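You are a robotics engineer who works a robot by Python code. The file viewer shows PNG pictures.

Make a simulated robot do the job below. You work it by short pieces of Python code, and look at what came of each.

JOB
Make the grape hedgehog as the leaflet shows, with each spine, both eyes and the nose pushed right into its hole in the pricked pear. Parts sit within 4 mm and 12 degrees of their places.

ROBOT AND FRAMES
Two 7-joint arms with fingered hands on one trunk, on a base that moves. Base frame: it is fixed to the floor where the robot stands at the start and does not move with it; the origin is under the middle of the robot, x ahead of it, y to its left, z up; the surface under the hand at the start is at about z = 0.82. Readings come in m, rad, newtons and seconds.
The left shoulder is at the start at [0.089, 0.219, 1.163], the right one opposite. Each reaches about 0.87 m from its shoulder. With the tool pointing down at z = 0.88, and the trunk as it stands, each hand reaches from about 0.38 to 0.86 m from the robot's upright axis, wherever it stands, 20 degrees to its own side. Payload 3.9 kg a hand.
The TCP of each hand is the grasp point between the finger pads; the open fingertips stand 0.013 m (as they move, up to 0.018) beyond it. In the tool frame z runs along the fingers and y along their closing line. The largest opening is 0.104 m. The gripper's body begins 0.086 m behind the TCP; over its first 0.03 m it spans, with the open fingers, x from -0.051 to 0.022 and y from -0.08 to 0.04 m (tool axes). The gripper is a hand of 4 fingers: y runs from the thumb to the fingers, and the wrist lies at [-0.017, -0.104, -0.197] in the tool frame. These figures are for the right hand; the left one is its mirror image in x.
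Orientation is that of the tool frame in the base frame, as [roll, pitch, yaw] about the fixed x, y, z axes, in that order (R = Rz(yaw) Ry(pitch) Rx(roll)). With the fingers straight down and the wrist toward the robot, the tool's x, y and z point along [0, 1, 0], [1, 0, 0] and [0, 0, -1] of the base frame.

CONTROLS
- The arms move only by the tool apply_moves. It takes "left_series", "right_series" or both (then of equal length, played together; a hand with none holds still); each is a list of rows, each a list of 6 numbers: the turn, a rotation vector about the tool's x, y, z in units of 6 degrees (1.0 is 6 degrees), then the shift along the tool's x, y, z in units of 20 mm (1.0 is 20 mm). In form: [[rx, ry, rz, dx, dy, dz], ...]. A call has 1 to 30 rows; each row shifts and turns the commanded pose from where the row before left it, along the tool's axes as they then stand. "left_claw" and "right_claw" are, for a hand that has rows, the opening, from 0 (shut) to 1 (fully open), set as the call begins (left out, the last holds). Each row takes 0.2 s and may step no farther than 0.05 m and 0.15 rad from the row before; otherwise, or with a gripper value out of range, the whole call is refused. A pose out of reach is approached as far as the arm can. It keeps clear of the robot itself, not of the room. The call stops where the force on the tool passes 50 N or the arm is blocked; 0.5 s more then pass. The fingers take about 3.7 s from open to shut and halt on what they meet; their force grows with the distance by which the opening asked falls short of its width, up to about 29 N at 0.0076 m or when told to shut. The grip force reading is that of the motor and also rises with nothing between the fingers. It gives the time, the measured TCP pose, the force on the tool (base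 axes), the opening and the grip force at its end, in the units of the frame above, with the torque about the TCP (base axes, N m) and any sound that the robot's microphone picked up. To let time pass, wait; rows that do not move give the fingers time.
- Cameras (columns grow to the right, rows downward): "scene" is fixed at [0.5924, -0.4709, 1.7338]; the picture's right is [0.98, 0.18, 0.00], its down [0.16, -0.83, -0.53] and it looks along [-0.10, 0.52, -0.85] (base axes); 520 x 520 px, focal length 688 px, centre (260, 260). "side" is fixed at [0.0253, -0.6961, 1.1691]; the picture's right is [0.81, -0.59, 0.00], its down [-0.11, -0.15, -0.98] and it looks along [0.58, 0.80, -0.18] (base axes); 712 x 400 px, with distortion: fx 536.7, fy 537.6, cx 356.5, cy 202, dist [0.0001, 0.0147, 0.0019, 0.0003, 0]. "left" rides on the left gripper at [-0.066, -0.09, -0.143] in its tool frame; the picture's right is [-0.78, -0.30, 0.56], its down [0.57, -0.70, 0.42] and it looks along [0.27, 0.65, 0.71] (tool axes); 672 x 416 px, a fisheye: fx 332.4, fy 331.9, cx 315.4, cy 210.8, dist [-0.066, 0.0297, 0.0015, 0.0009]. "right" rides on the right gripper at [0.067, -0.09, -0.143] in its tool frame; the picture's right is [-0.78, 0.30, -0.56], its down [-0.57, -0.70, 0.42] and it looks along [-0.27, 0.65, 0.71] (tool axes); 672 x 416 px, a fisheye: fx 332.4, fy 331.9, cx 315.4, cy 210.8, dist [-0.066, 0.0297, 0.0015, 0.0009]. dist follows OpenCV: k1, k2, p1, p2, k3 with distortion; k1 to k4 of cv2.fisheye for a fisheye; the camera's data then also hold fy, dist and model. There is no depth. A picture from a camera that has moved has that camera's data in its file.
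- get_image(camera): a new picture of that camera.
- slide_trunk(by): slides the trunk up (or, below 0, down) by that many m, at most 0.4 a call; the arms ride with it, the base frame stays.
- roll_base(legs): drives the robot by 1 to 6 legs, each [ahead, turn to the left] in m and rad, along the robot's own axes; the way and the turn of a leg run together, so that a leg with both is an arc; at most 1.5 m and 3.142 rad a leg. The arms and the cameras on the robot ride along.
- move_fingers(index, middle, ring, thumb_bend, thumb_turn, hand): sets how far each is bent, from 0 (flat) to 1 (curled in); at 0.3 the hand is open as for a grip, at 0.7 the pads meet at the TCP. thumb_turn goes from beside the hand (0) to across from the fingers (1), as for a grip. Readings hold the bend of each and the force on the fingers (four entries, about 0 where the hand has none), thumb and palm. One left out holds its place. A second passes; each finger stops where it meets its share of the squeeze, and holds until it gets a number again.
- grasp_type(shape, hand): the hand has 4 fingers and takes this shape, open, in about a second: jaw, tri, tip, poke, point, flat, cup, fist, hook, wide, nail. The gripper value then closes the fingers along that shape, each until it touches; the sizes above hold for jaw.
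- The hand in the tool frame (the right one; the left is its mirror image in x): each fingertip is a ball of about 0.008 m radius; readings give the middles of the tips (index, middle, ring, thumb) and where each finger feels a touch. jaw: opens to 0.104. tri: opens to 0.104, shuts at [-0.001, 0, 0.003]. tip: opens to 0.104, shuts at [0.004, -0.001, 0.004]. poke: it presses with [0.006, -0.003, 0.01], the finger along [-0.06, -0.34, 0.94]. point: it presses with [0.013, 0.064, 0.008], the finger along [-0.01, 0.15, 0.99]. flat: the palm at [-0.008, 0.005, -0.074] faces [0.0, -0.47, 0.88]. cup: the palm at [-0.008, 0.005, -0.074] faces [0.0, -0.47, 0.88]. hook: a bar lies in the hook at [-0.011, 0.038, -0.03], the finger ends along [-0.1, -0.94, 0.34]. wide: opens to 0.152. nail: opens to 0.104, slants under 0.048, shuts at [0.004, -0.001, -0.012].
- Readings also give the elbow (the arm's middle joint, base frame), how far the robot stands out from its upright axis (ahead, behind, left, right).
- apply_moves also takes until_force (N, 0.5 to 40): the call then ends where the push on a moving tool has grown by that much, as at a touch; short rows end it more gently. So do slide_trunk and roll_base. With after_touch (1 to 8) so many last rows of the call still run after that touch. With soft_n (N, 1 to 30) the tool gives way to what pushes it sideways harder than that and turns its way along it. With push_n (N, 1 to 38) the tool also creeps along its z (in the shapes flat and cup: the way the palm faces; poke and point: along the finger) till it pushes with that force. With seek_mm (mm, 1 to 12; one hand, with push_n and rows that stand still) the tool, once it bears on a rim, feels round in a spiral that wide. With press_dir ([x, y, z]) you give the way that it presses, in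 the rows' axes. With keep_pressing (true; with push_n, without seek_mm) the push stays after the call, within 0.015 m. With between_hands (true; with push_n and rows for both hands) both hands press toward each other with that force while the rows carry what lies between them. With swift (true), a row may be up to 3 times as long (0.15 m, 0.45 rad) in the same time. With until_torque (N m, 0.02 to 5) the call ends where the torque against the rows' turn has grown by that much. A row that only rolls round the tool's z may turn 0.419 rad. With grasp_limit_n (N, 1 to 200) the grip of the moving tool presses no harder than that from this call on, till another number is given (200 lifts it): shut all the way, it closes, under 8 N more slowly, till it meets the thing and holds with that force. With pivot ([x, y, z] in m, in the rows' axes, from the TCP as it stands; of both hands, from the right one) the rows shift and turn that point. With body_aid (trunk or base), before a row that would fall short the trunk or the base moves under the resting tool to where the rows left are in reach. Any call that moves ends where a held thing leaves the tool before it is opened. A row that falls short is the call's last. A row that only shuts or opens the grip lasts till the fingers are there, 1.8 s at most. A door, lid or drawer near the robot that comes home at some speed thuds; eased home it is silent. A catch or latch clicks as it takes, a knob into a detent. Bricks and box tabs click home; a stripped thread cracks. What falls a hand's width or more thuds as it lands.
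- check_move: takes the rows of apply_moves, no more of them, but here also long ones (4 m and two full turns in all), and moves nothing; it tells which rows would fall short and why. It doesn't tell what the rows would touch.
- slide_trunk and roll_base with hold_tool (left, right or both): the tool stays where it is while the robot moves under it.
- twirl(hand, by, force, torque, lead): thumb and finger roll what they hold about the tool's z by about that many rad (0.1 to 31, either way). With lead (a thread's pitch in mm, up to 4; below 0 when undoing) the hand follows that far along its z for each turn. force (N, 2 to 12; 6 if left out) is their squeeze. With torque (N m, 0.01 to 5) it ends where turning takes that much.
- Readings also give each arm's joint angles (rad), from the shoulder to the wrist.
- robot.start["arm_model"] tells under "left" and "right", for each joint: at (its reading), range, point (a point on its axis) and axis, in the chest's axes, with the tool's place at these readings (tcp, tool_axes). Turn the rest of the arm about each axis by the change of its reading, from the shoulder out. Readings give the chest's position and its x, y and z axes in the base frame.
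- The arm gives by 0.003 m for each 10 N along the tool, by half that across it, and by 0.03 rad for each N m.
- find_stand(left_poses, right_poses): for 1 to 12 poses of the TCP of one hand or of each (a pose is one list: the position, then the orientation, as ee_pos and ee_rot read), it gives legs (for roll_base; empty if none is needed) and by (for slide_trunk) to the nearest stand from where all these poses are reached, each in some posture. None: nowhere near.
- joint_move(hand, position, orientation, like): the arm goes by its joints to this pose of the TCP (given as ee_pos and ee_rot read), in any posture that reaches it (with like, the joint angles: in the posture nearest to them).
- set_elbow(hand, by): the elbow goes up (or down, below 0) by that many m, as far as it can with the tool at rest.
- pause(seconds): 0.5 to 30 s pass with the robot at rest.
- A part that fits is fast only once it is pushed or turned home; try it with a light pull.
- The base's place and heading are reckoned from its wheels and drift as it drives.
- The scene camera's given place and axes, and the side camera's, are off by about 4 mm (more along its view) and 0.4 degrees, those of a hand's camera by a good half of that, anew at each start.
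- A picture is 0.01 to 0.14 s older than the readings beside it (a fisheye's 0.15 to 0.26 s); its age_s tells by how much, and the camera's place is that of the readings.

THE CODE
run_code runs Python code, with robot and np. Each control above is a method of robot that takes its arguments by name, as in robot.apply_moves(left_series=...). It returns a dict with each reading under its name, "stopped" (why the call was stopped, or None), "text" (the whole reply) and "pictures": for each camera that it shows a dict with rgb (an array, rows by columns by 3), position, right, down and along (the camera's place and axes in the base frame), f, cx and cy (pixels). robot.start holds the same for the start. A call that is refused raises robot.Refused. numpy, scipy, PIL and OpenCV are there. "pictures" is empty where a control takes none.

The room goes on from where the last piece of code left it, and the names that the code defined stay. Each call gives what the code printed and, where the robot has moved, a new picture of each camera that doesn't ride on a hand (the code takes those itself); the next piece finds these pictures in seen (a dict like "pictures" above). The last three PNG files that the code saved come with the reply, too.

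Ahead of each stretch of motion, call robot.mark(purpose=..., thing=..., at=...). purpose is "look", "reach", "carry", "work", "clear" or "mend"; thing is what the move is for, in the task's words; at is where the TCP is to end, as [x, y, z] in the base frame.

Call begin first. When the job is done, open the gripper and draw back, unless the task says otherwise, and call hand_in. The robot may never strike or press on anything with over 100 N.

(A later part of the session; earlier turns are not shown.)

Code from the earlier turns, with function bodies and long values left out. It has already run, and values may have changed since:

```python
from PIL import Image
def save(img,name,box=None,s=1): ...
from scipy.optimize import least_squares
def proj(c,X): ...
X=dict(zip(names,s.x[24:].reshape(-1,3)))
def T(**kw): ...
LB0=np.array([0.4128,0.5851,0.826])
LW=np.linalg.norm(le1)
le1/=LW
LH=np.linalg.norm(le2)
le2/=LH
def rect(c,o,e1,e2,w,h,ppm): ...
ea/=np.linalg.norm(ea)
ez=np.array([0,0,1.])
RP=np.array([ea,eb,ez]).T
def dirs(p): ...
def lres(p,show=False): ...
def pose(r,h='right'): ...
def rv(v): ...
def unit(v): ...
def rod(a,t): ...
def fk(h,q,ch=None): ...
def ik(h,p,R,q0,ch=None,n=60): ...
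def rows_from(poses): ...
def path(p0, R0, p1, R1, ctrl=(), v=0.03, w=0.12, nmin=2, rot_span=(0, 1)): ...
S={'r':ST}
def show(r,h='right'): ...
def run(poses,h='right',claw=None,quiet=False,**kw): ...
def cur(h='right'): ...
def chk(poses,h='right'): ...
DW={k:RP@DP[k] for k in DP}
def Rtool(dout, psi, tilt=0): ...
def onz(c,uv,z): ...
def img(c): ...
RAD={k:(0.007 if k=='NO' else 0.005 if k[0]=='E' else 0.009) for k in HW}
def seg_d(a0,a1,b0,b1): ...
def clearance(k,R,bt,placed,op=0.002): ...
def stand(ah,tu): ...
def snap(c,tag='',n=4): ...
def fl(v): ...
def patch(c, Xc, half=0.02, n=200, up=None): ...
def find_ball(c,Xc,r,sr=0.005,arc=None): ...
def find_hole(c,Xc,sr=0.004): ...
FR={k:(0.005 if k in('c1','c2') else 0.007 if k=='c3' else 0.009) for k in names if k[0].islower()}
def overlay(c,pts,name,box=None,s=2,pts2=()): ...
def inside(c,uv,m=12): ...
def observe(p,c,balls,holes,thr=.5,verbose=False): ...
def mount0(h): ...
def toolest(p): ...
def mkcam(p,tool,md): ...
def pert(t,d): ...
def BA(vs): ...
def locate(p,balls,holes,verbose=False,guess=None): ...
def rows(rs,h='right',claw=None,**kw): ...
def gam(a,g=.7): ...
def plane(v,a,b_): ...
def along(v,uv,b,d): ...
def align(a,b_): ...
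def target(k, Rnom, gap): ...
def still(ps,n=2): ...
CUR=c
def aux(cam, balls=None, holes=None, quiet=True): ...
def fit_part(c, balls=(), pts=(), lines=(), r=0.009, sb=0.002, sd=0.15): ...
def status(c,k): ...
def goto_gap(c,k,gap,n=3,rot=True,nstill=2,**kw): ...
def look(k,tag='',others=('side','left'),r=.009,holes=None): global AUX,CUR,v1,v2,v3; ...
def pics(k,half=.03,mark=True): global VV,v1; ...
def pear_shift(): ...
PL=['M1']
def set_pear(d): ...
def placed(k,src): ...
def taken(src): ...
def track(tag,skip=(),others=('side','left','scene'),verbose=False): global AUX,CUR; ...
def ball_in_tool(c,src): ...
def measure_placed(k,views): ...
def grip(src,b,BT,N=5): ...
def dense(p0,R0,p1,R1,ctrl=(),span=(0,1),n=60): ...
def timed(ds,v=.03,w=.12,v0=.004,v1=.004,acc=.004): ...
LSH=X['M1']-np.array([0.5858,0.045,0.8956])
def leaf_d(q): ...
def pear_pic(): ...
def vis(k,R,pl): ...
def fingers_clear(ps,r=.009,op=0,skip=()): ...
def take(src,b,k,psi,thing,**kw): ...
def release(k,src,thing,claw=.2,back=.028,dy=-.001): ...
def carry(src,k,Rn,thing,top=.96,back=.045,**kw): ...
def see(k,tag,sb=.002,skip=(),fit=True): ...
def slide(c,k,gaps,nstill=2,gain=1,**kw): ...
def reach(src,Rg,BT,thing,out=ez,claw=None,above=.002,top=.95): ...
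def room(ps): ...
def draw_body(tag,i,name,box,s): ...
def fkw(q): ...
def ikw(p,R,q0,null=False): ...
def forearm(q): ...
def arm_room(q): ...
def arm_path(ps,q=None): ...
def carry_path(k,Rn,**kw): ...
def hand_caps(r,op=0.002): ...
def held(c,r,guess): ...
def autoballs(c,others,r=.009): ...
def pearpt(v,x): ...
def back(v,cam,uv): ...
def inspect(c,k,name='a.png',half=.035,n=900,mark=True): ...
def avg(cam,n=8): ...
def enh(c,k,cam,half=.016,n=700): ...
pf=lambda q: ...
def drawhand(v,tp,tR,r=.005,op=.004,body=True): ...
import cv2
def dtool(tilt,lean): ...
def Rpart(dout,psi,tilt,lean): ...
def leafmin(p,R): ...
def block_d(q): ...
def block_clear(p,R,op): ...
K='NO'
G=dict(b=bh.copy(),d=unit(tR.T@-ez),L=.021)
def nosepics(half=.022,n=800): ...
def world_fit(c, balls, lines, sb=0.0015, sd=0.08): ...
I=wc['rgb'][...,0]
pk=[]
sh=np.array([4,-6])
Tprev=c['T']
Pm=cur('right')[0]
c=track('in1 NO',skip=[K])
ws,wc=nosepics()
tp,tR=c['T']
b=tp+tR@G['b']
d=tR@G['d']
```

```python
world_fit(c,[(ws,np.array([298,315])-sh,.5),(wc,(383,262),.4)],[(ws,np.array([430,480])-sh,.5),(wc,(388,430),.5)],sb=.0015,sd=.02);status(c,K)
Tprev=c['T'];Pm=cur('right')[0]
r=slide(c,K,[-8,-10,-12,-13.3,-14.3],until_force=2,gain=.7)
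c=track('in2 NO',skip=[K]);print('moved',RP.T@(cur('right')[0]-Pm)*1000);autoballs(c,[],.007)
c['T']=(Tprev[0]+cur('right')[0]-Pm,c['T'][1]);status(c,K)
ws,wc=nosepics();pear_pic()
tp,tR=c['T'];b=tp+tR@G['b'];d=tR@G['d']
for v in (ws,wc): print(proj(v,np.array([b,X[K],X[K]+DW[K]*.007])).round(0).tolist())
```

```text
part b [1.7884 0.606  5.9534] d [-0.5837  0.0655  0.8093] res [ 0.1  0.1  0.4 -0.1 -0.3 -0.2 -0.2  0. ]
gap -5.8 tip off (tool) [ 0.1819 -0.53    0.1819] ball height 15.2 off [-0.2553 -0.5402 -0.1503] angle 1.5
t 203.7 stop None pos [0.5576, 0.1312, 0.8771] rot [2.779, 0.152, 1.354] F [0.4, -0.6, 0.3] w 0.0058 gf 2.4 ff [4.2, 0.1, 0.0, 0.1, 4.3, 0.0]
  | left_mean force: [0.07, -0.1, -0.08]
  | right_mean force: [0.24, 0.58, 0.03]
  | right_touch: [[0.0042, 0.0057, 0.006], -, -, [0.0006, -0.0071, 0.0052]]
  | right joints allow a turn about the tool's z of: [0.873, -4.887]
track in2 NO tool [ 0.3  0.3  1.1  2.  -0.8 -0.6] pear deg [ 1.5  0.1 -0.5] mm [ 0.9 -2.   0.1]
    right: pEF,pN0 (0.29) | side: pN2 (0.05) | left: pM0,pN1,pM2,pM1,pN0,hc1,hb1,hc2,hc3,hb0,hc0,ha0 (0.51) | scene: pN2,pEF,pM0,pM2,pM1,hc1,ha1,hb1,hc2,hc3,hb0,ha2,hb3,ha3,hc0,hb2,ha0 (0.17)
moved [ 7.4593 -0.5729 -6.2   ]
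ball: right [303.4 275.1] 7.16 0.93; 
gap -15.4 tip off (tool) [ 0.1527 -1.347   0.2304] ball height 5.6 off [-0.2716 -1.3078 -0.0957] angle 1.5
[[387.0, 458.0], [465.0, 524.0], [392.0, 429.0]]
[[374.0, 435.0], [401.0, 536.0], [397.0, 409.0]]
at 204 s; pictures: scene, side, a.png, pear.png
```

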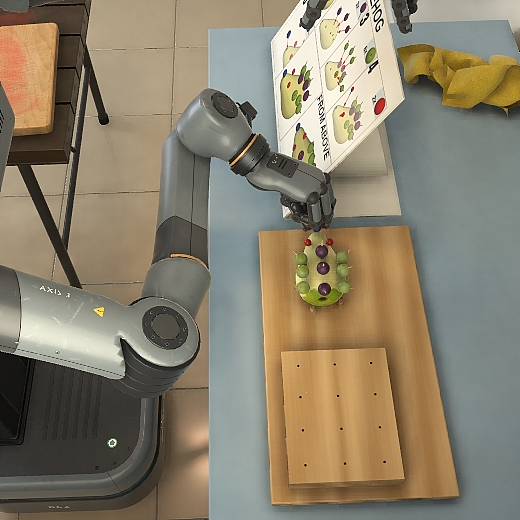

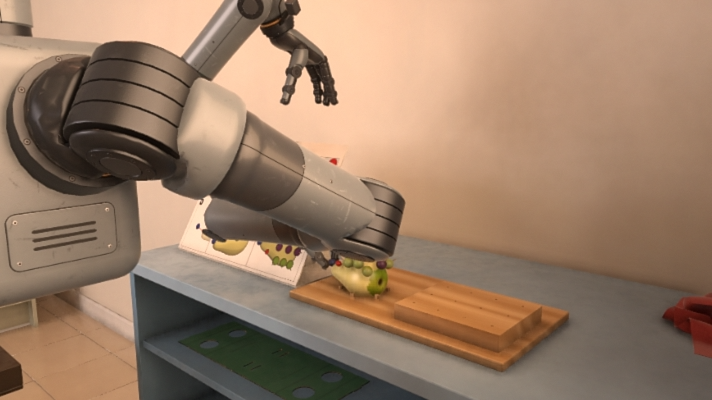

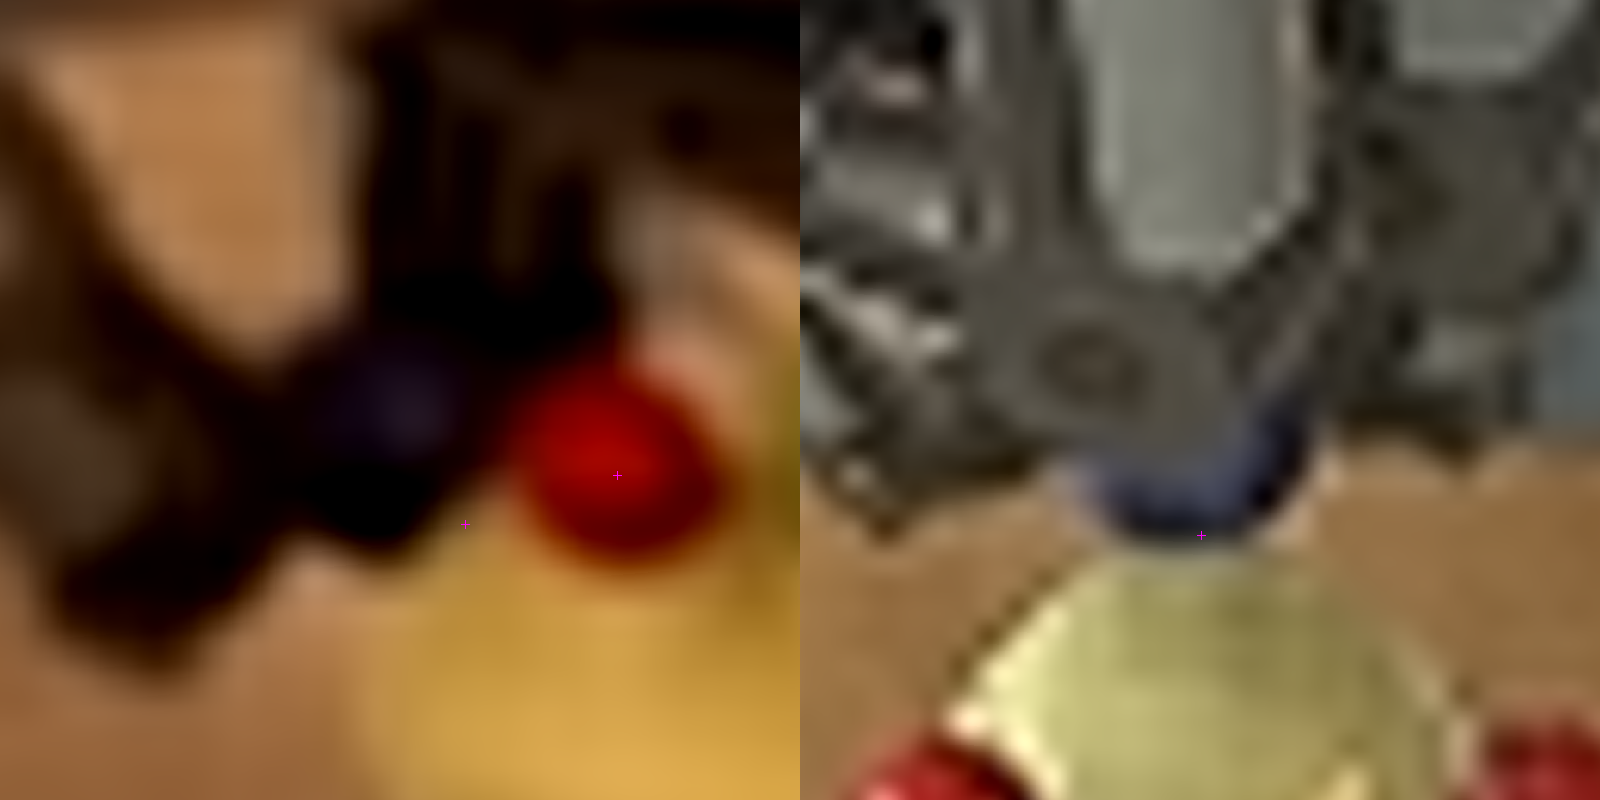

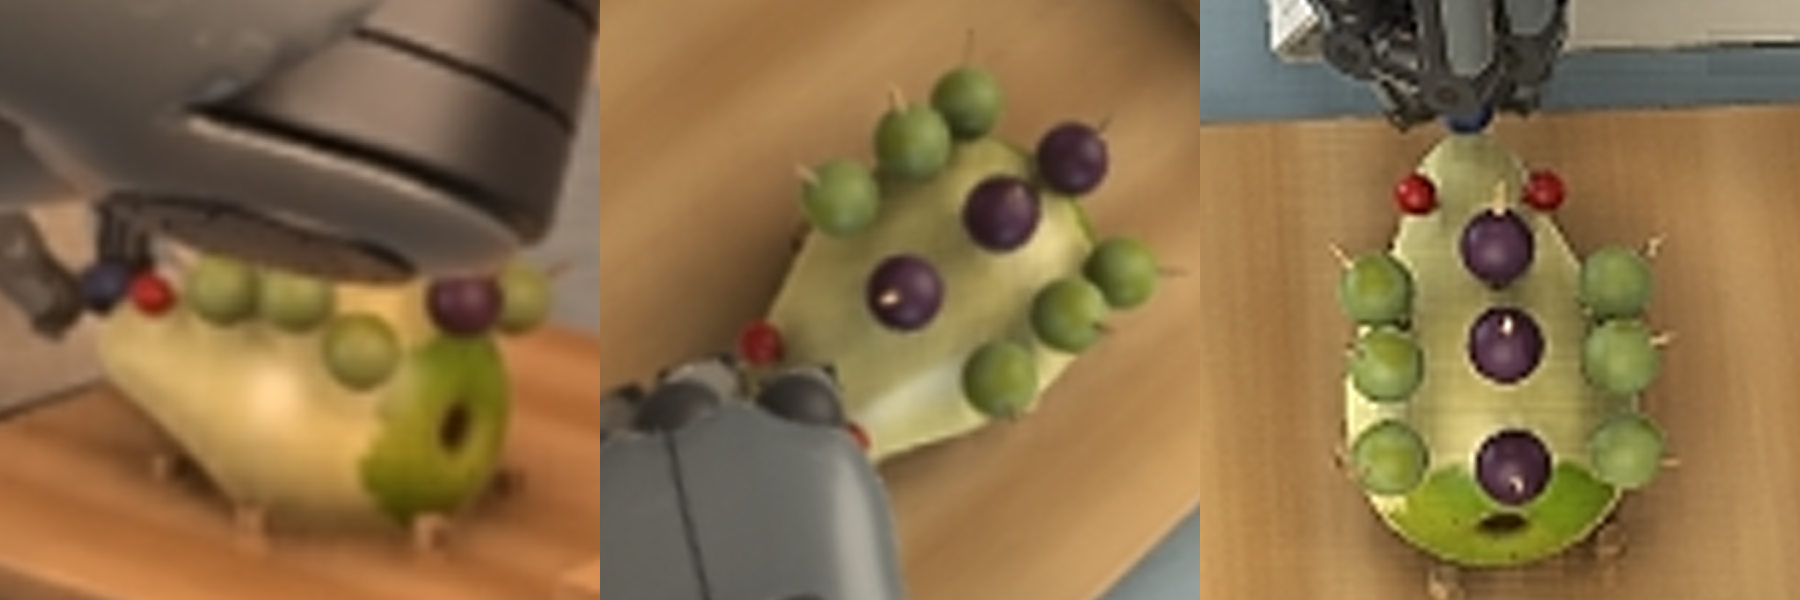

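```python
world_fit(c,[(ws,np.array([385,428])-sh,.5),(wc,(392,418),.4)],[],sb=.002,sd=.02);status(c,K)
Tprev=c['T'];Pm=cur('right')[0];tp,tR=c['T']
r=run(still([(tp,tR),(tp-DW[K]*.0005,tR),(tp-DW[K]*.001,tR)],3),until_force=1.5)
c=track('in3 NO',skip=[K]);print('moved',RP.T@(cur('right')[0]-Pm)*1000);autoballs(c,[],.007)
c['T']=(Tprev[0]+cur('right')[0]-Pm,c['T'][1]);status(c,K)
ws,wc=nosepics()
```

```text
part b [2.1677 0.2614 5.3453] d [-0.5837  0.0655  0.8093] res [ 0.5 -0.   0.8 -0.4 -0.4 -0.3]
gap -14.3 tip off (tool) [ 0.3708 -0.5007  0.3245] ball height 6.7 off [-0.0536 -0.4615 -0.0016] angle 1.5
t 204.9 stop None pos [0.5582, 0.1311, 0.8775] rot [2.779, 0.152, 1.354] F [-1.1, 0.5, 1.0] w 0.0057 gf 2.8 ff [4.4, 0.0, 0.1, 0.0, 4.5, 0.0]
  | left_mean force: [0.49, 0.1, 0.02]
  | right_mean force: [-0.41, 0.95, 1.22]
  | right_touch: [[0.0053, 0.0063, 0.0061], -, -, [0.0011, -0.0066, 0.0047]]
  | right joints allow a turn about the tool's z of: [0.873, -4.887]
track in3 NO tool [ 0.3 -0.   0.2  0.4  0.5 -0.6] pear deg [ 1.4 -0.  -0.1] mm [ 1.9 -2.  -0.2]
    right: pN0 (0.04) | side:  (0.00) | left: pM0,pN1,pM2,pM1,pN0,hc1,hb1,hc2,hc3,hb0,hc0,ha0 (0.52) | scene: pEN,pN2,pEF,pM0,pN1,pM2,pM1,hc1,ha1,hb1,hc2,hc3,hb0,ha2,hb3,ha3,hc0,hb2,ha0 (0.17)
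moved [0.2309 0.5627 0.4   ]
ball: right [303.4 275.1] 7.08 0.93; 
gap -13.3 tip off (tool) [0.6783 0.4718 0.4729] ball height 7.7 off [0.2745 0.5833 0.1564] angle 1.4
at 205 s; pictures: scene, side, a.png
```

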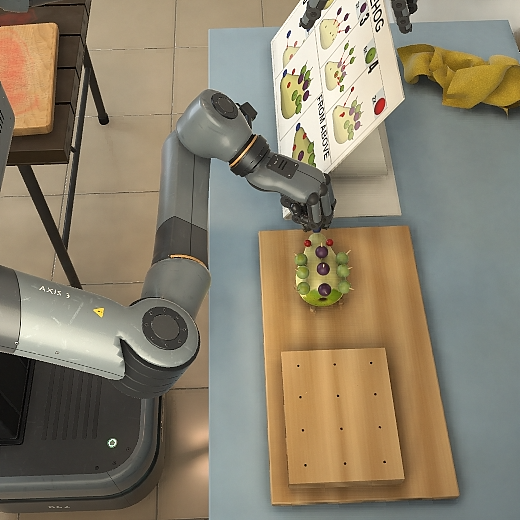

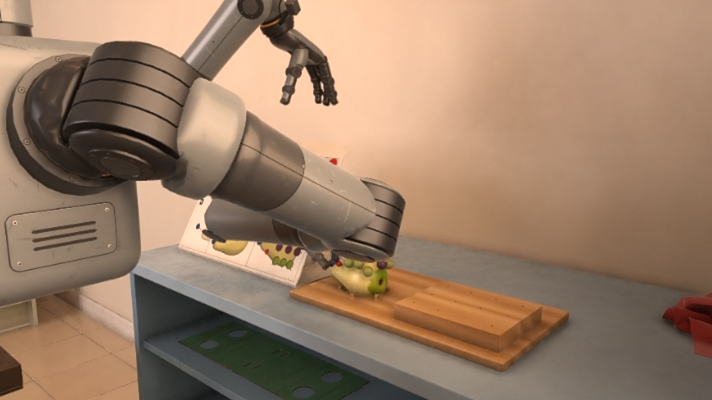

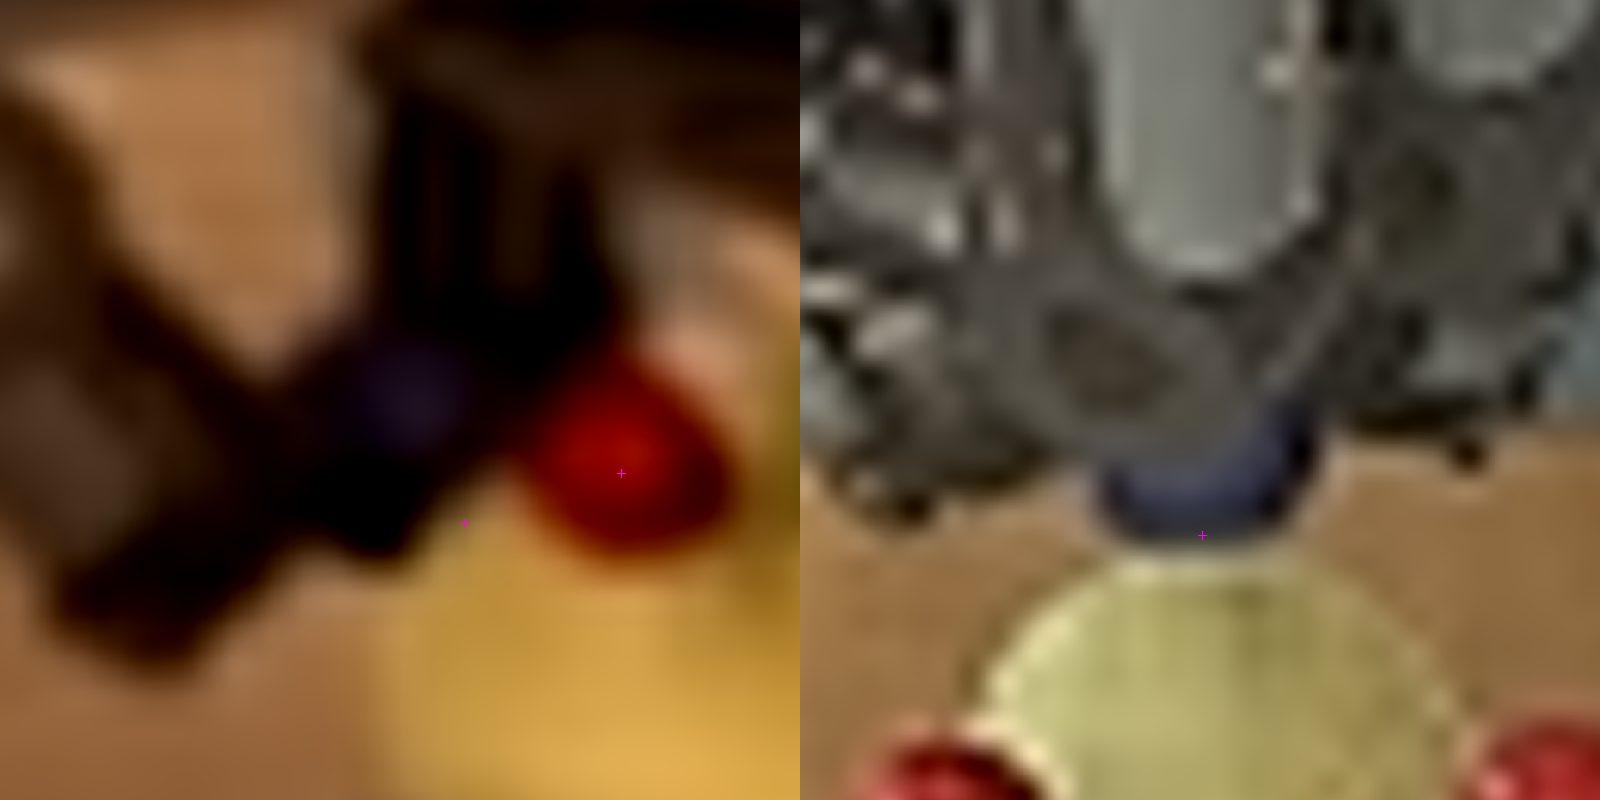

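```python
placed('NO','c3');tp,tR=CUR['T']
pa=tp+ez*.022+DW[K]*.005;pm=tp+ez*.085+ea*.02-RP[:,1]*.008
pe=X['NO']+RP@np.array([.15,-.02,.17]);Re=Rtool(ez,-5,0)
d1=dense(tp,tR,pa,tR,n=6);d2=dense(pa,tR,pe,Re,[pa+ez*.11],span=(.25,1),n=60)
ps=timed(d1+d2[1:],v0=.003)
print(len(ps),room(ps)[0],arm_path(ps)[0],chk(ps).split('\n')[0])
for p,R in ps: print(pf(p),np.round(leafmin(p,R)[0]*1000),round(1000*fingers_clear([(p,R)],.007,.006),1))
q=S['r']['right_joint angles']
for p,R in ps: q,e=ikw(p,R,q)
print(fkw(q)[2][3],q)
```

```text
17 leaflet 16 left hand 69 board 26 block 162 arm: leaflet 150 left 136 err 4.9 elbow z 1.16 q6 -1.53 every row is in reach
[-6.5 -1.1 10.8] 16.0 4.4
[-6.9 -1.1 13.6] 17.0 4.3
[-7.9 -1.2 20.2] 18.0 5.5
[-9.5 -1.2 30.4] 20.0 11.0
[-10.1  -1.2  44.5] 25.0 21.4
[-7.8 -1.5 62.3] 30.0 35.3
[-1.5 -2.2 83. ] 40.0 54.0
[ 11.1  -3.7 105. ] 56.0 57.5
[ 30.4  -6.  125. ] 77.0 1000
[ 51.2  -8.4 139.3] 98.0 1000
[ 73.9 -11.1 150.3] 121.0 1000
[ 95.1 -13.6 157.8] 142.0 1000
[113.2 -15.7 162.8] 159.0 1000
[127.8 -17.4 166.1] 174.0 1000
[138.9 -18.7 168.2] 185.0 1000
[146.3 -19.6 169.4] 192.0 1000
[150. -20. 170.] 196.0 1000
[ 0.3697 -0.3832  1.1571] [ 1.0756  1.2473 -0.8712  2.2986  1.0085 -1.5306  1.3289]
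at 205 s; pictures: scene, side
```

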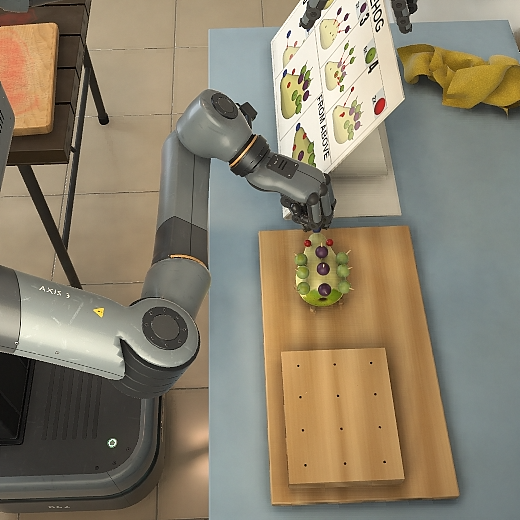

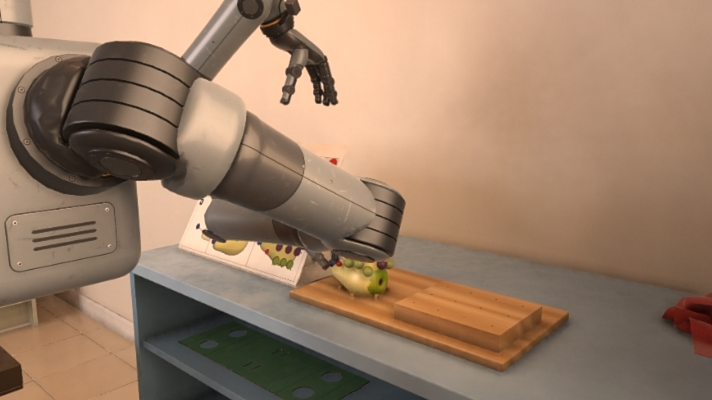

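```python
pm=X['NO']+RP@np.array([.004,-.004,.085])
ps=[(tp,tR)]*3+timed(d1+dense(pa,tR,pm,tR,[pa+ez*.03],n=20)[1:],v0=.003,v1=.008)[1:]
assert room(ps)[1]>.01 and chk(ps).startswith('every')
robot.mark(purpose='clear',thing='blue nose',at=fl(pm))
r=run(still(ps,1),claw=.21);print(r['right_fingertips'])
c=track('after NO')
for k in PL: measure_placed(k,AUX+[CUR])
pear_pic();save(gam(c['rgb']),'a.png')
```

```text
t 208.5 stop None pos [0.5588, 0.1208, 0.9512] rot [2.779, 0.154, 1.353] F [-0.6, -0.9, 0.1] w 0.025 gf 0.1 ff [0.1, 0.0, 0.1, 0.1, 0.0, 0.1]
  | right joints allow a turn about the tool's z of: [0.873, -3.142]
[[0.0079, 0.0183, 0.004], [-0.0109, -0.003, -0.0452], [-0.0301, -0.0073, -0.0544], [0.0003, -0.0203, 0.0028]]
track after NO tool [ 0.5  0.4  0.1  0.4  0.1 -1.4] pear deg [ 1.4 -0.  -0.2] mm [ 1.8 -1.8  0.2]
    right: pEN,pEF,pN0,ha1,hb1,ha0 (0.20) | side: pN2,pM0,pM1 (0.04) | left: pN1,pM2,pM1,hc1,hb1,hc2,hc3,hb0,hc0,ha0 (0.46) | scene: pN2,pEF,pM0,pM2,pM1,hc1,ha1,hb1,hc2,hc3,hb0,ha2,ha3,hb3,hc0,hb2,ha0 (0.16)
M1 ['side', 'left', 'scene'] height 9.3 lateral [ 0.1  0.3 -0. ] res [-0.1  0.  -0.  -0.1 -0.1  0. ]
M0 ['side', 'scene'] height 9.7 lateral [-0.6  0.8 -0.3] res [ 0.  0. -0. -0.]
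M2 ['side', 'left', 'scene'] height 9.4 lateral [ 0.8  0.8 -0.7] res [-0.   0.  -0.  -0.1 -0.1 -0. ]
N1 ['side', 'left', 'scene', 'right'] height 10.0 lateral [ 0.6 -0.3 -0.3] res [-0.1 -0.1  0.1 -0.2 -0.1  0.  -0.1  0. ]
N2 ['side', 'left', 'scene'] height 9.4 lateral [ 0.4  0.  -0.4] res [-0.   0.1  0.  -0.1 -0.1 -0.1]
N0 ['side', 'right'] height 9.8 lateral [ 0.3 -0.1  0.1] res [-0.2  0.2  0.1 -0.1]
F1 not enough views
F2 not enough views
F0 ['side', 'left', 'right'] height 9.9 lateral [-0.5  1.2 -1.3] res [-0.   0.4 -0.6  0.   0.3  0.1]
EN ['side', 'scene', 'right'] height 5.5 lateral [-0.8 -0.5 -0.7] res [-0.1  0.2 -0.2 -0.   0.1 -0.2]
EF ['scene', 'right'] height 4.3 lateral [-0.9  1.1 -1. ] res [ 0. -0.  0.  0.]
NO ['side', 'scene', 'right'] height 6.6 lateral [-1.  -0.2 -1.2] res [ 0.1  0.3 -0.2 -0.2  0.1 -0.1]
at 208 s; pictures: scene, side, pear.png, a.png
```

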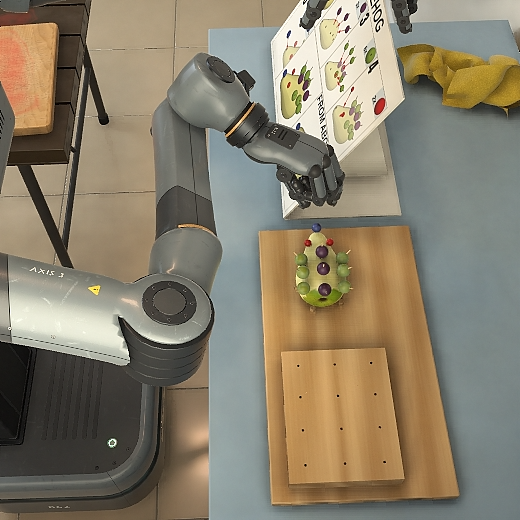

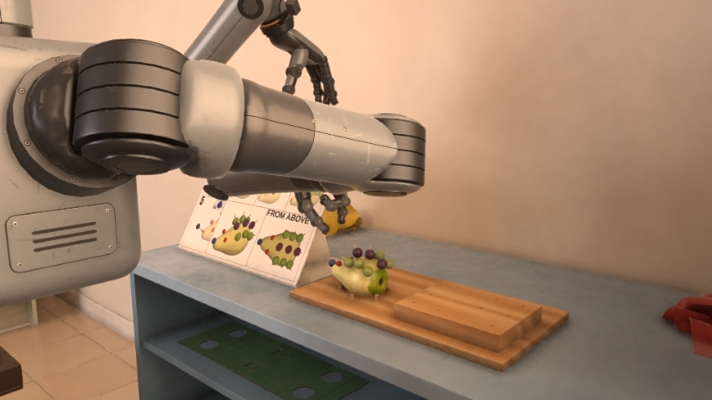

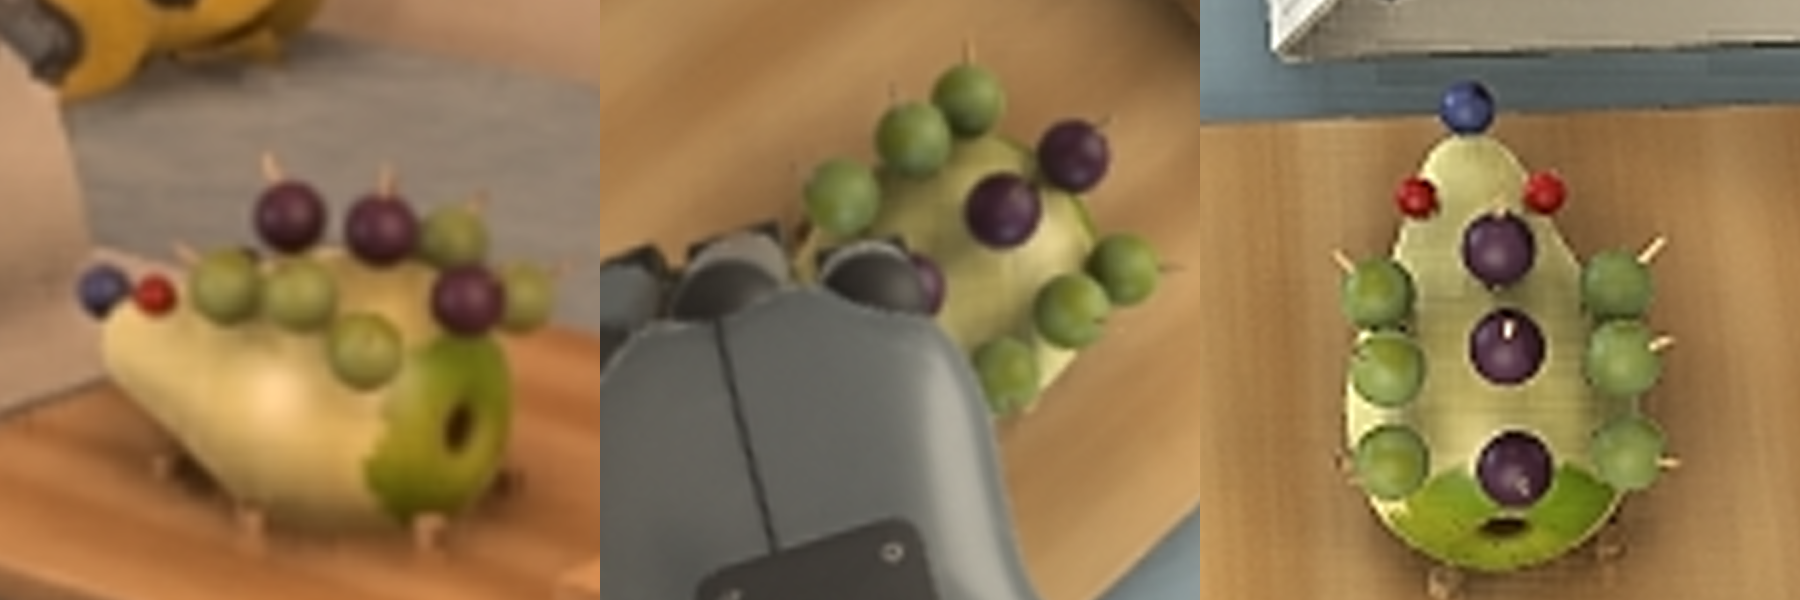

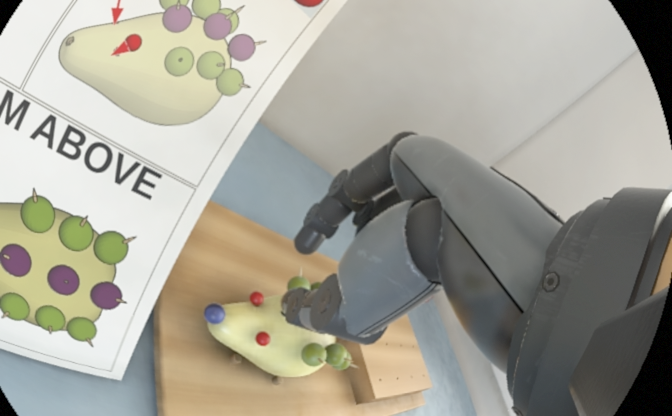

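```python
SP=[k for k in PL if RAD[k]>.008]
def finalpics(views,n=900):
    out=[];ims=[]
    for v in views:
        w=patch(dict(v,rgb=avg(v['cam'],10).astype(np.float32)),X['M1']-ea*.002,.058,n);I=np.clip(w['rgb']*1.15,0,255).astype(np.uint8).copy();out.append(w)
        for k in SP:
            cc=X[k]+DW[k]*.0098;uv=proj(w,cc)[0];e=unit(np.cross(cc-w['position'],ez));rp=np.linalg.norm(proj(w,cc+e*.009)[0]-uv)
            cv2.circle(I,(int(uv[0]),int(uv[1])),int(rp),(0,255,255),1);q=proj(w,cc+DW[k]*.017)[0];cv2.drawMarker(I,(int(q[0]),int(q[1])),(255,0,255),cv2.MARKER_CROSS,8)
            cv2.putText(I,k,(int(uv[0])-12,int(uv[1])+40),cv2.FONT_HERSHEY_SIMPLEX,.5,(255,255,255),1)
        ims.append(I)
    return out,ims
W,ims=finalpics(AUX)
for I,n_ in zip(ims,'abc'): Image.fromarray(I).save(n_+'.png')
```

```text
at 208 s; pictures: a.png, b.png, c.png
```

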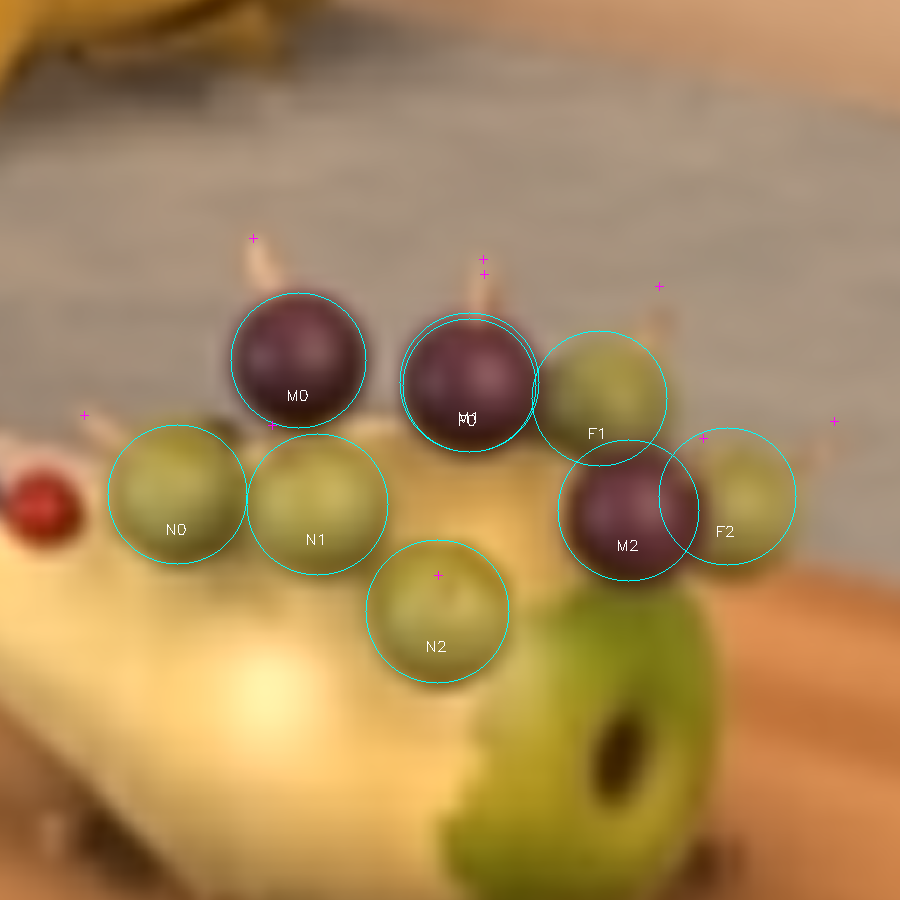

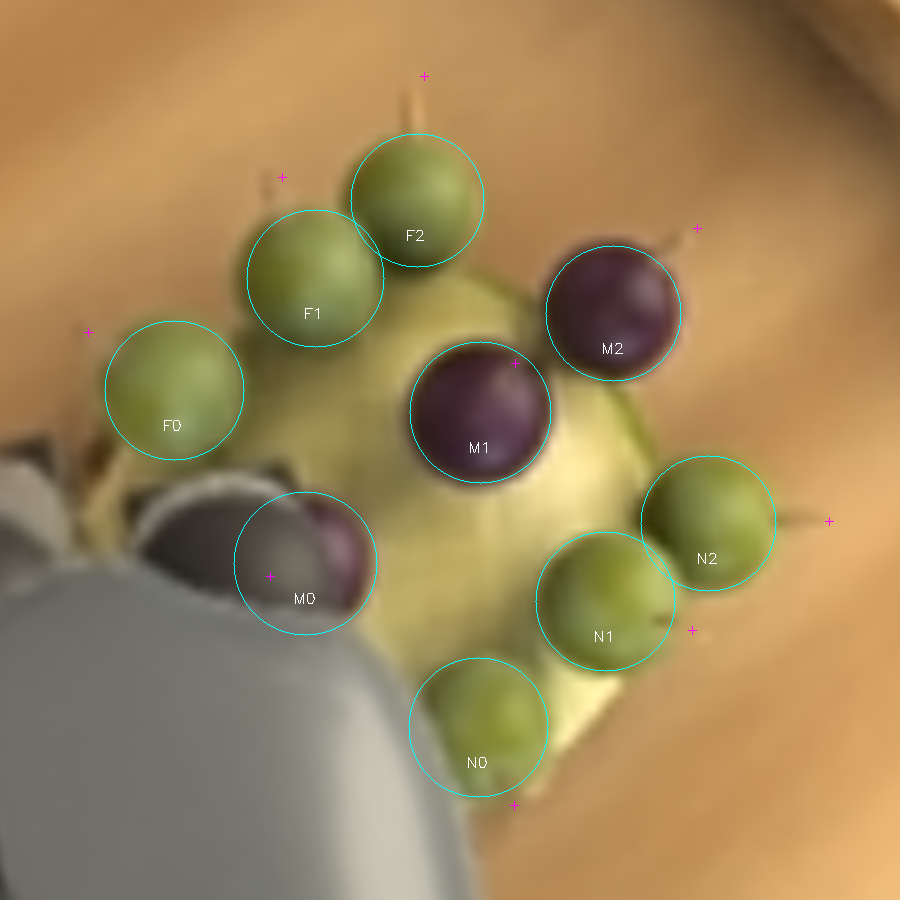

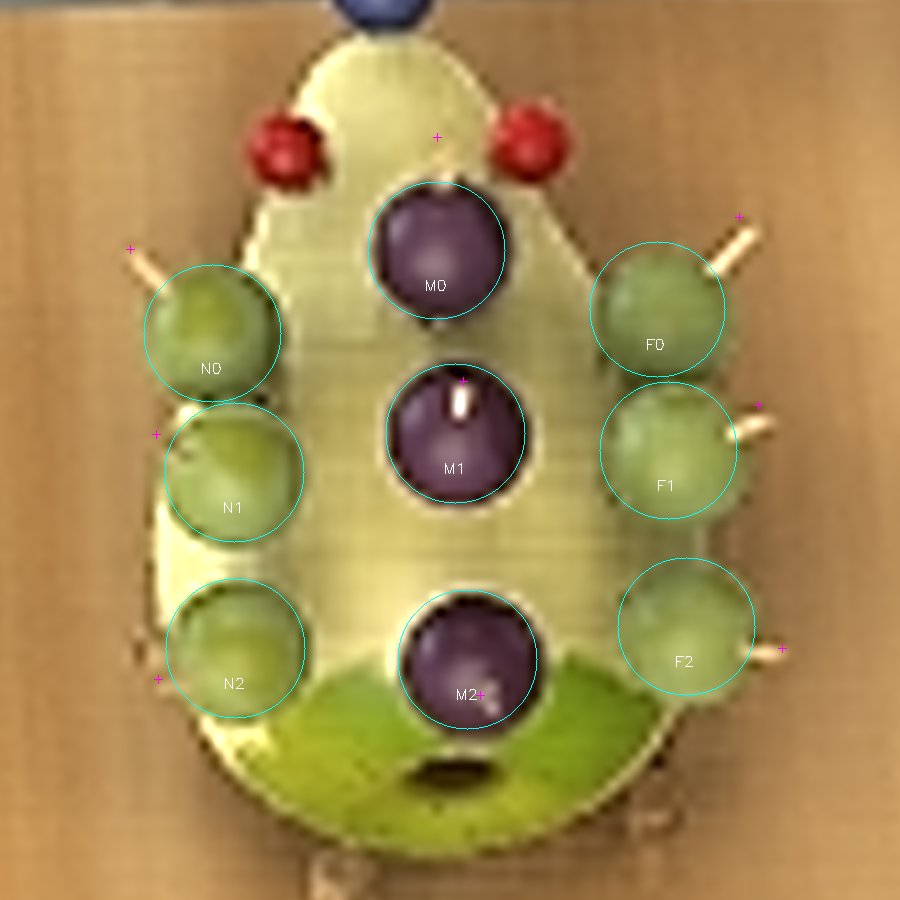

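```python
tp,tR=CUR['T'];pe=X['NO']+RP@np.array([.29,-.05,.17]);Re=Rtool(ez,-5,0)
ps=timed(dense(tp,tR,pe,Re,[tp+ez*.06+ea*.07],span=(.05,1),n=60),v0=.008)
t=chk(ps);print(len(ps),room(ps)[0],arm_path(ps)[0],t.split('\n')[0],fingers_clear(ps,.007,.02))
assert t.startswith('every') and room(ps)[1]>.02 and arm_path(ps)[1]>.03
robot.mark(purpose='clear',thing='grape hedgehog',at=fl(pe))
r=run(ps,claw=1);print(r['right_fingertips'])
c=track('final')
for k in PL: measure_placed(k,AUX+[CUR])
pear_pic()
E=np.array([LB0+LSH+u*le1+v*le2 for u in (0,LW) for v in (0,LH)])
overlay(AUX[1],proj(AUX[1],E),'c.png',s=2)
```

```text
17 leaflet 46 left hand 86 board 98 block 162 arm: leaflet 192 left 151 err 0.4 elbow z 1.25 q6 -1.06 every row is in reach 0.050280945706240095
t 212.2 stop None pos [0.5777, -0.1685, 1.0405] rot [-3.141, -0.001, 1.704] F [0.2, -0.2, 0.1] w 0.0971 gf 0.0 ff [0.0, 0.1, 0.1, 0.0, 0.0, 0.0]
  | right joints allow a turn about the tool's z of: [2.443, -3.84]
[[0.0127, 0.0588, 0.0032], [-0.0109, -0.003, -0.0452], [-0.0301, -0.0073, -0.0544], [0.0005, -0.0603, 0.0008]]
  drop pF0 [-0.7 -1. ]track final tool [ 0.5  1.3  1.8  0.1 -0.  -1.3] pear deg [ 1.4  0.1 -0.1] mm [ 1.6 -1.8 -0. ]
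    right: pEN,pN2,pEF,pM0,pN1,pNO,pM2,pM1,pN0,hc1,ha1,hb1,hc2,hc3,hb0,ha2,ha3,hb3,hc0,hb2,ha0 (0.14) | side: pEN,pN2,pM0 (0.06) | left: pEN,pM0,pN1,pNO,pM2,pM1,pN0,hc1,hb1,hc2,hc3,hb0,hc0,ha0 (0.52) | scene: pN2,pEF,pM0,pNO,pM2,pM1,hc1,ha1,hb1,hc2,hc3,ha2,ha3,hb3,hc0,hb2 (0.15)
M1 ['side', 'left', 'scene', 'right'] height 9.4 lateral [ 0.2  0.3 -0. ] res [-0.1 -0.  -0.1 -0.  -0.1  0.   0.1 -0. ]
M0 ['side', 'left', 'scene', 'right'] height 9.6 lateral [-0.7  0.8 -0.3] res [-0.   0.1 -0.  -0.1 -0.2  0.1 -0.  -0.1]
M2 ['side', 'left', 'scene', 'right'] height 9.5 lateral [ 0.8  0.8 -0.8] res [ 0.   0.1  0.  -0.1 -0.1  0.  -0.  -0.1]
N1 ['left', 'scene', 'right'] height 10.1 lateral [ 0.4 -0.2 -0.2] res [-0.   0.  -0.1  0.   0.  -0. ]
N2 ['side', 'left', 'scene', 'right'] height 9.4 lateral [ 0.5  0.1 -0.4] res [ 0.   0.2  0.1 -0.1 -0.1 -0.  -0.1 -0.1]
N0 ['left', 'scene', 'right'] height 9.6 lateral [ 0.2 -0.   0.1] res [-0.2 -0.1 -0.4 -0.1  0.2  0. ]
F1 ['left', 'right'] height 9.4 lateral [ 0.1  1.4 -1.1] res [ 0.   0.2  0.2 -0.1]
F2 ['side', 'right'] height 8.1 lateral [ 0.1  3.  -3.3] res [-0.4  0.   0.2 -0. ]
F0 ['side', 'right'] height 9.2 lateral [1.5 0.1 0.6] res [ 0.3  0.  -0.2 -0. ]
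EN ['side', 'left', 'scene', 'right'] height 5.4 lateral [-0.8 -0.4 -0.5] res [-0.1  0.2  0.  -0.2 -0.1 -0.  -0.1 -0.1]
EF ['left', 'scene', 'right'] height 4.1 lateral [-0.9  0.8 -0.8] res [-0.1  0.1 -0.3 -0.1  0.3 -0. ]
NO ['side', 'left', 'scene', 'right'] height 6.6 lateral [-0.9 -0.1 -1.2] res [-0.   0.2  0.  -0.2 -0.1 -0.1 -0.1 -0.1]
at 212 s; pictures: scene, side, pear.png, c.png
```

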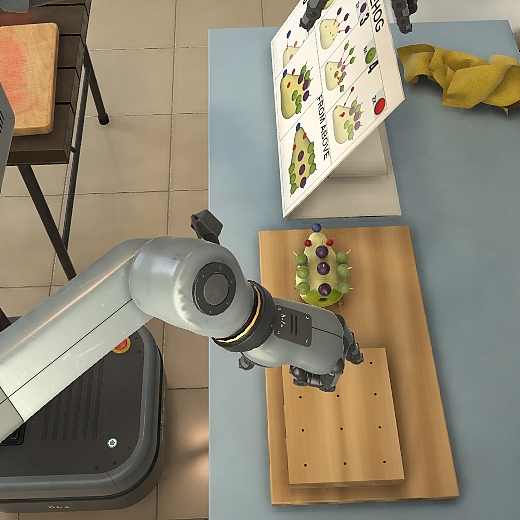

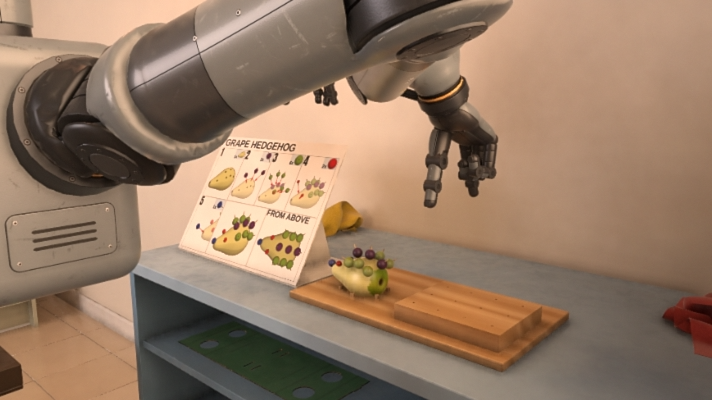

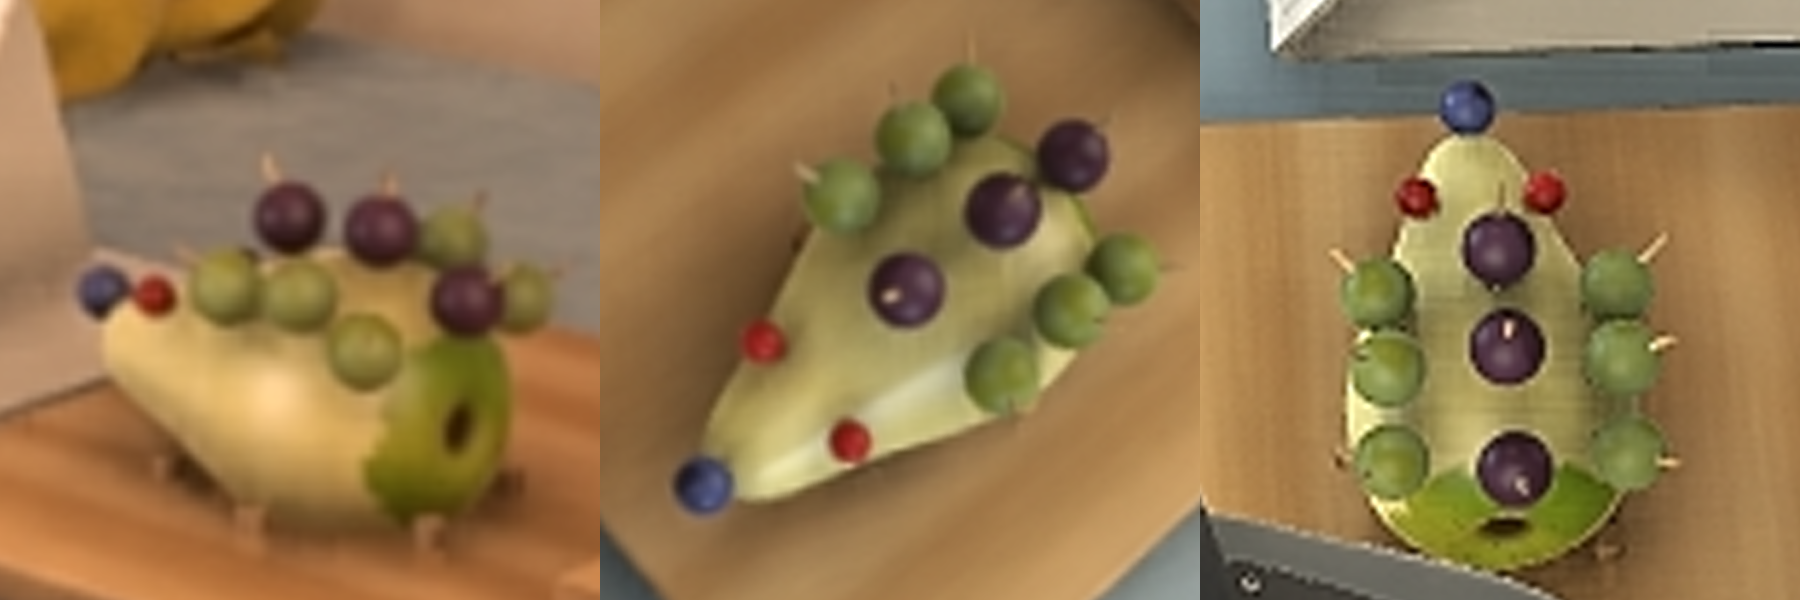

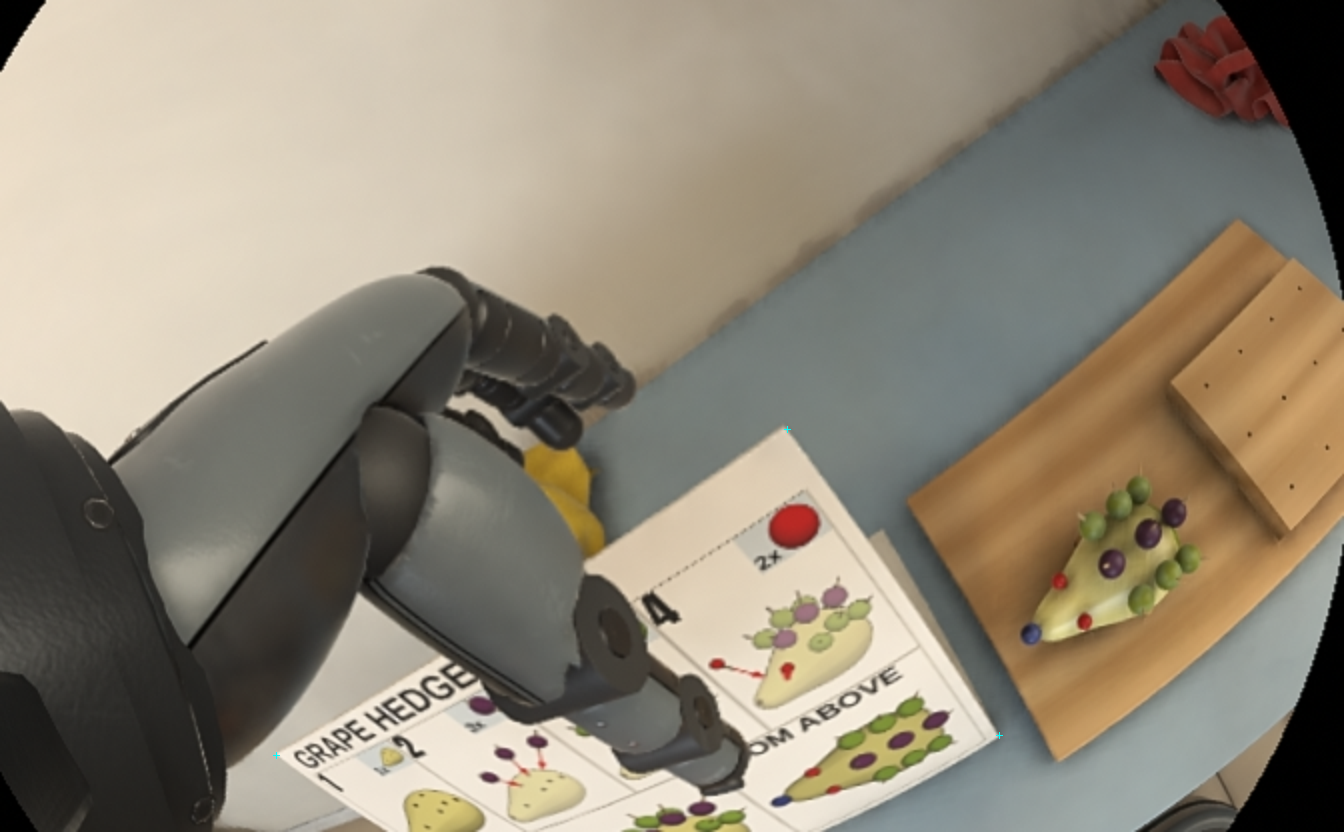

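```python
VS=[dict(v,rgb=avg(v['cam'],10).astype(np.float32)) for v in AUX+[CUR]]
rowsI=[];PW={}
for k in ('F2','F1','F0'):
    rr=[]
    for v in VS:
        cc=X[k]+DW[k]*.0098;w=patch(v,cc,.02,400);PW[k,v['cam']]=w;I=np.clip(w['rgb']*1.2,0,255).astype(np.uint8).copy()
        cv2.circle(I,(200,200),90,(0,255,255),1);q=proj(w,cc+DW[k]*.017)[0];cv2.drawMarker(I,(int(q[0]),int(q[1])),(255,0,255),cv2.MARKER_CROSS,8);rr.append(I)
    rowsI.append(np.hstack(rr))
Image.fromarray(np.vstack(rowsI)).save('a.png')
print(np.degrees(np.arccos(unit(X['F2']-AUX[0]['position'])@unit(X['F2']-CUR['position']))))
for k in ('F2','F1','F0'):
    cc=X[k]+DW[k]*.0095;o=[]
    for v in VS:
        q,rr,ok=find_ball(dict(v,rgb=v['rgb'].astype(np.uint8)),cc,.009,sr=.003);print(k,v['cam'],np.round(q-proj(v,cc)[0],2),round(rr*1000,1),round(ok,2))
        if ok>.35 and not (k=='F0' and v['cam']=='side'): o.append((v,q))
    s_=least_squares(lambda x:np.concatenate([proj(v,x)[0]-q for v,q in o]),cc,x_scale=.001);e=s_.x-X[k];h=e@DW[k]
    print('  ->',k,f'height {h*1000:.1f} lateral',np.round(RP.T@(e-h*DW[k])*1000,1),np.round(s_.fun,1))
```

```text
39.88605509095772
F2 side [0.26 1.39] 9.0 0.46
F2 left [-1.03  0.52] 8.9 0.41
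F2 scene [0.38 0.97] 9.0 0.48
F2 right [-0.02  1.03] 9.2 0.74
  -> F2 height 8.0 lateral [ 0.4  1.8 -2.4] [-0.1  0.2  0.1 -0.   0.  -0.1  0.1 -0.1]
F1 side [0.63 0.61] 8.9 0.46
F1 left [-0.61 -0.75] 9.1 0.61
F1 scene [1.1  0.46] 9.5 0.51
F1 right [0.52 0.74] 9.4 0.54
  -> F1 height 8.9 lateral [ 0.3  1.6 -1.2] [-0.1  0.2  0.1  0.3 -0.3  0.3  0.3 -0.5]
F0 side [ 0.29 -0.09] 9.5 0.64
F0 left [-0.4  -0.71] 9.4 0.56
F0 scene [0.84 0.63] 9.0 0.57
F0 right [0.99 0.97] 9.3 0.84
  -> F0 height 8.6 lateral [ 0.1  1.8 -1.4] [ 0.   0.2 -0.1  0.4  0.  -0.3]
at 215 s; pictures: a.png
```

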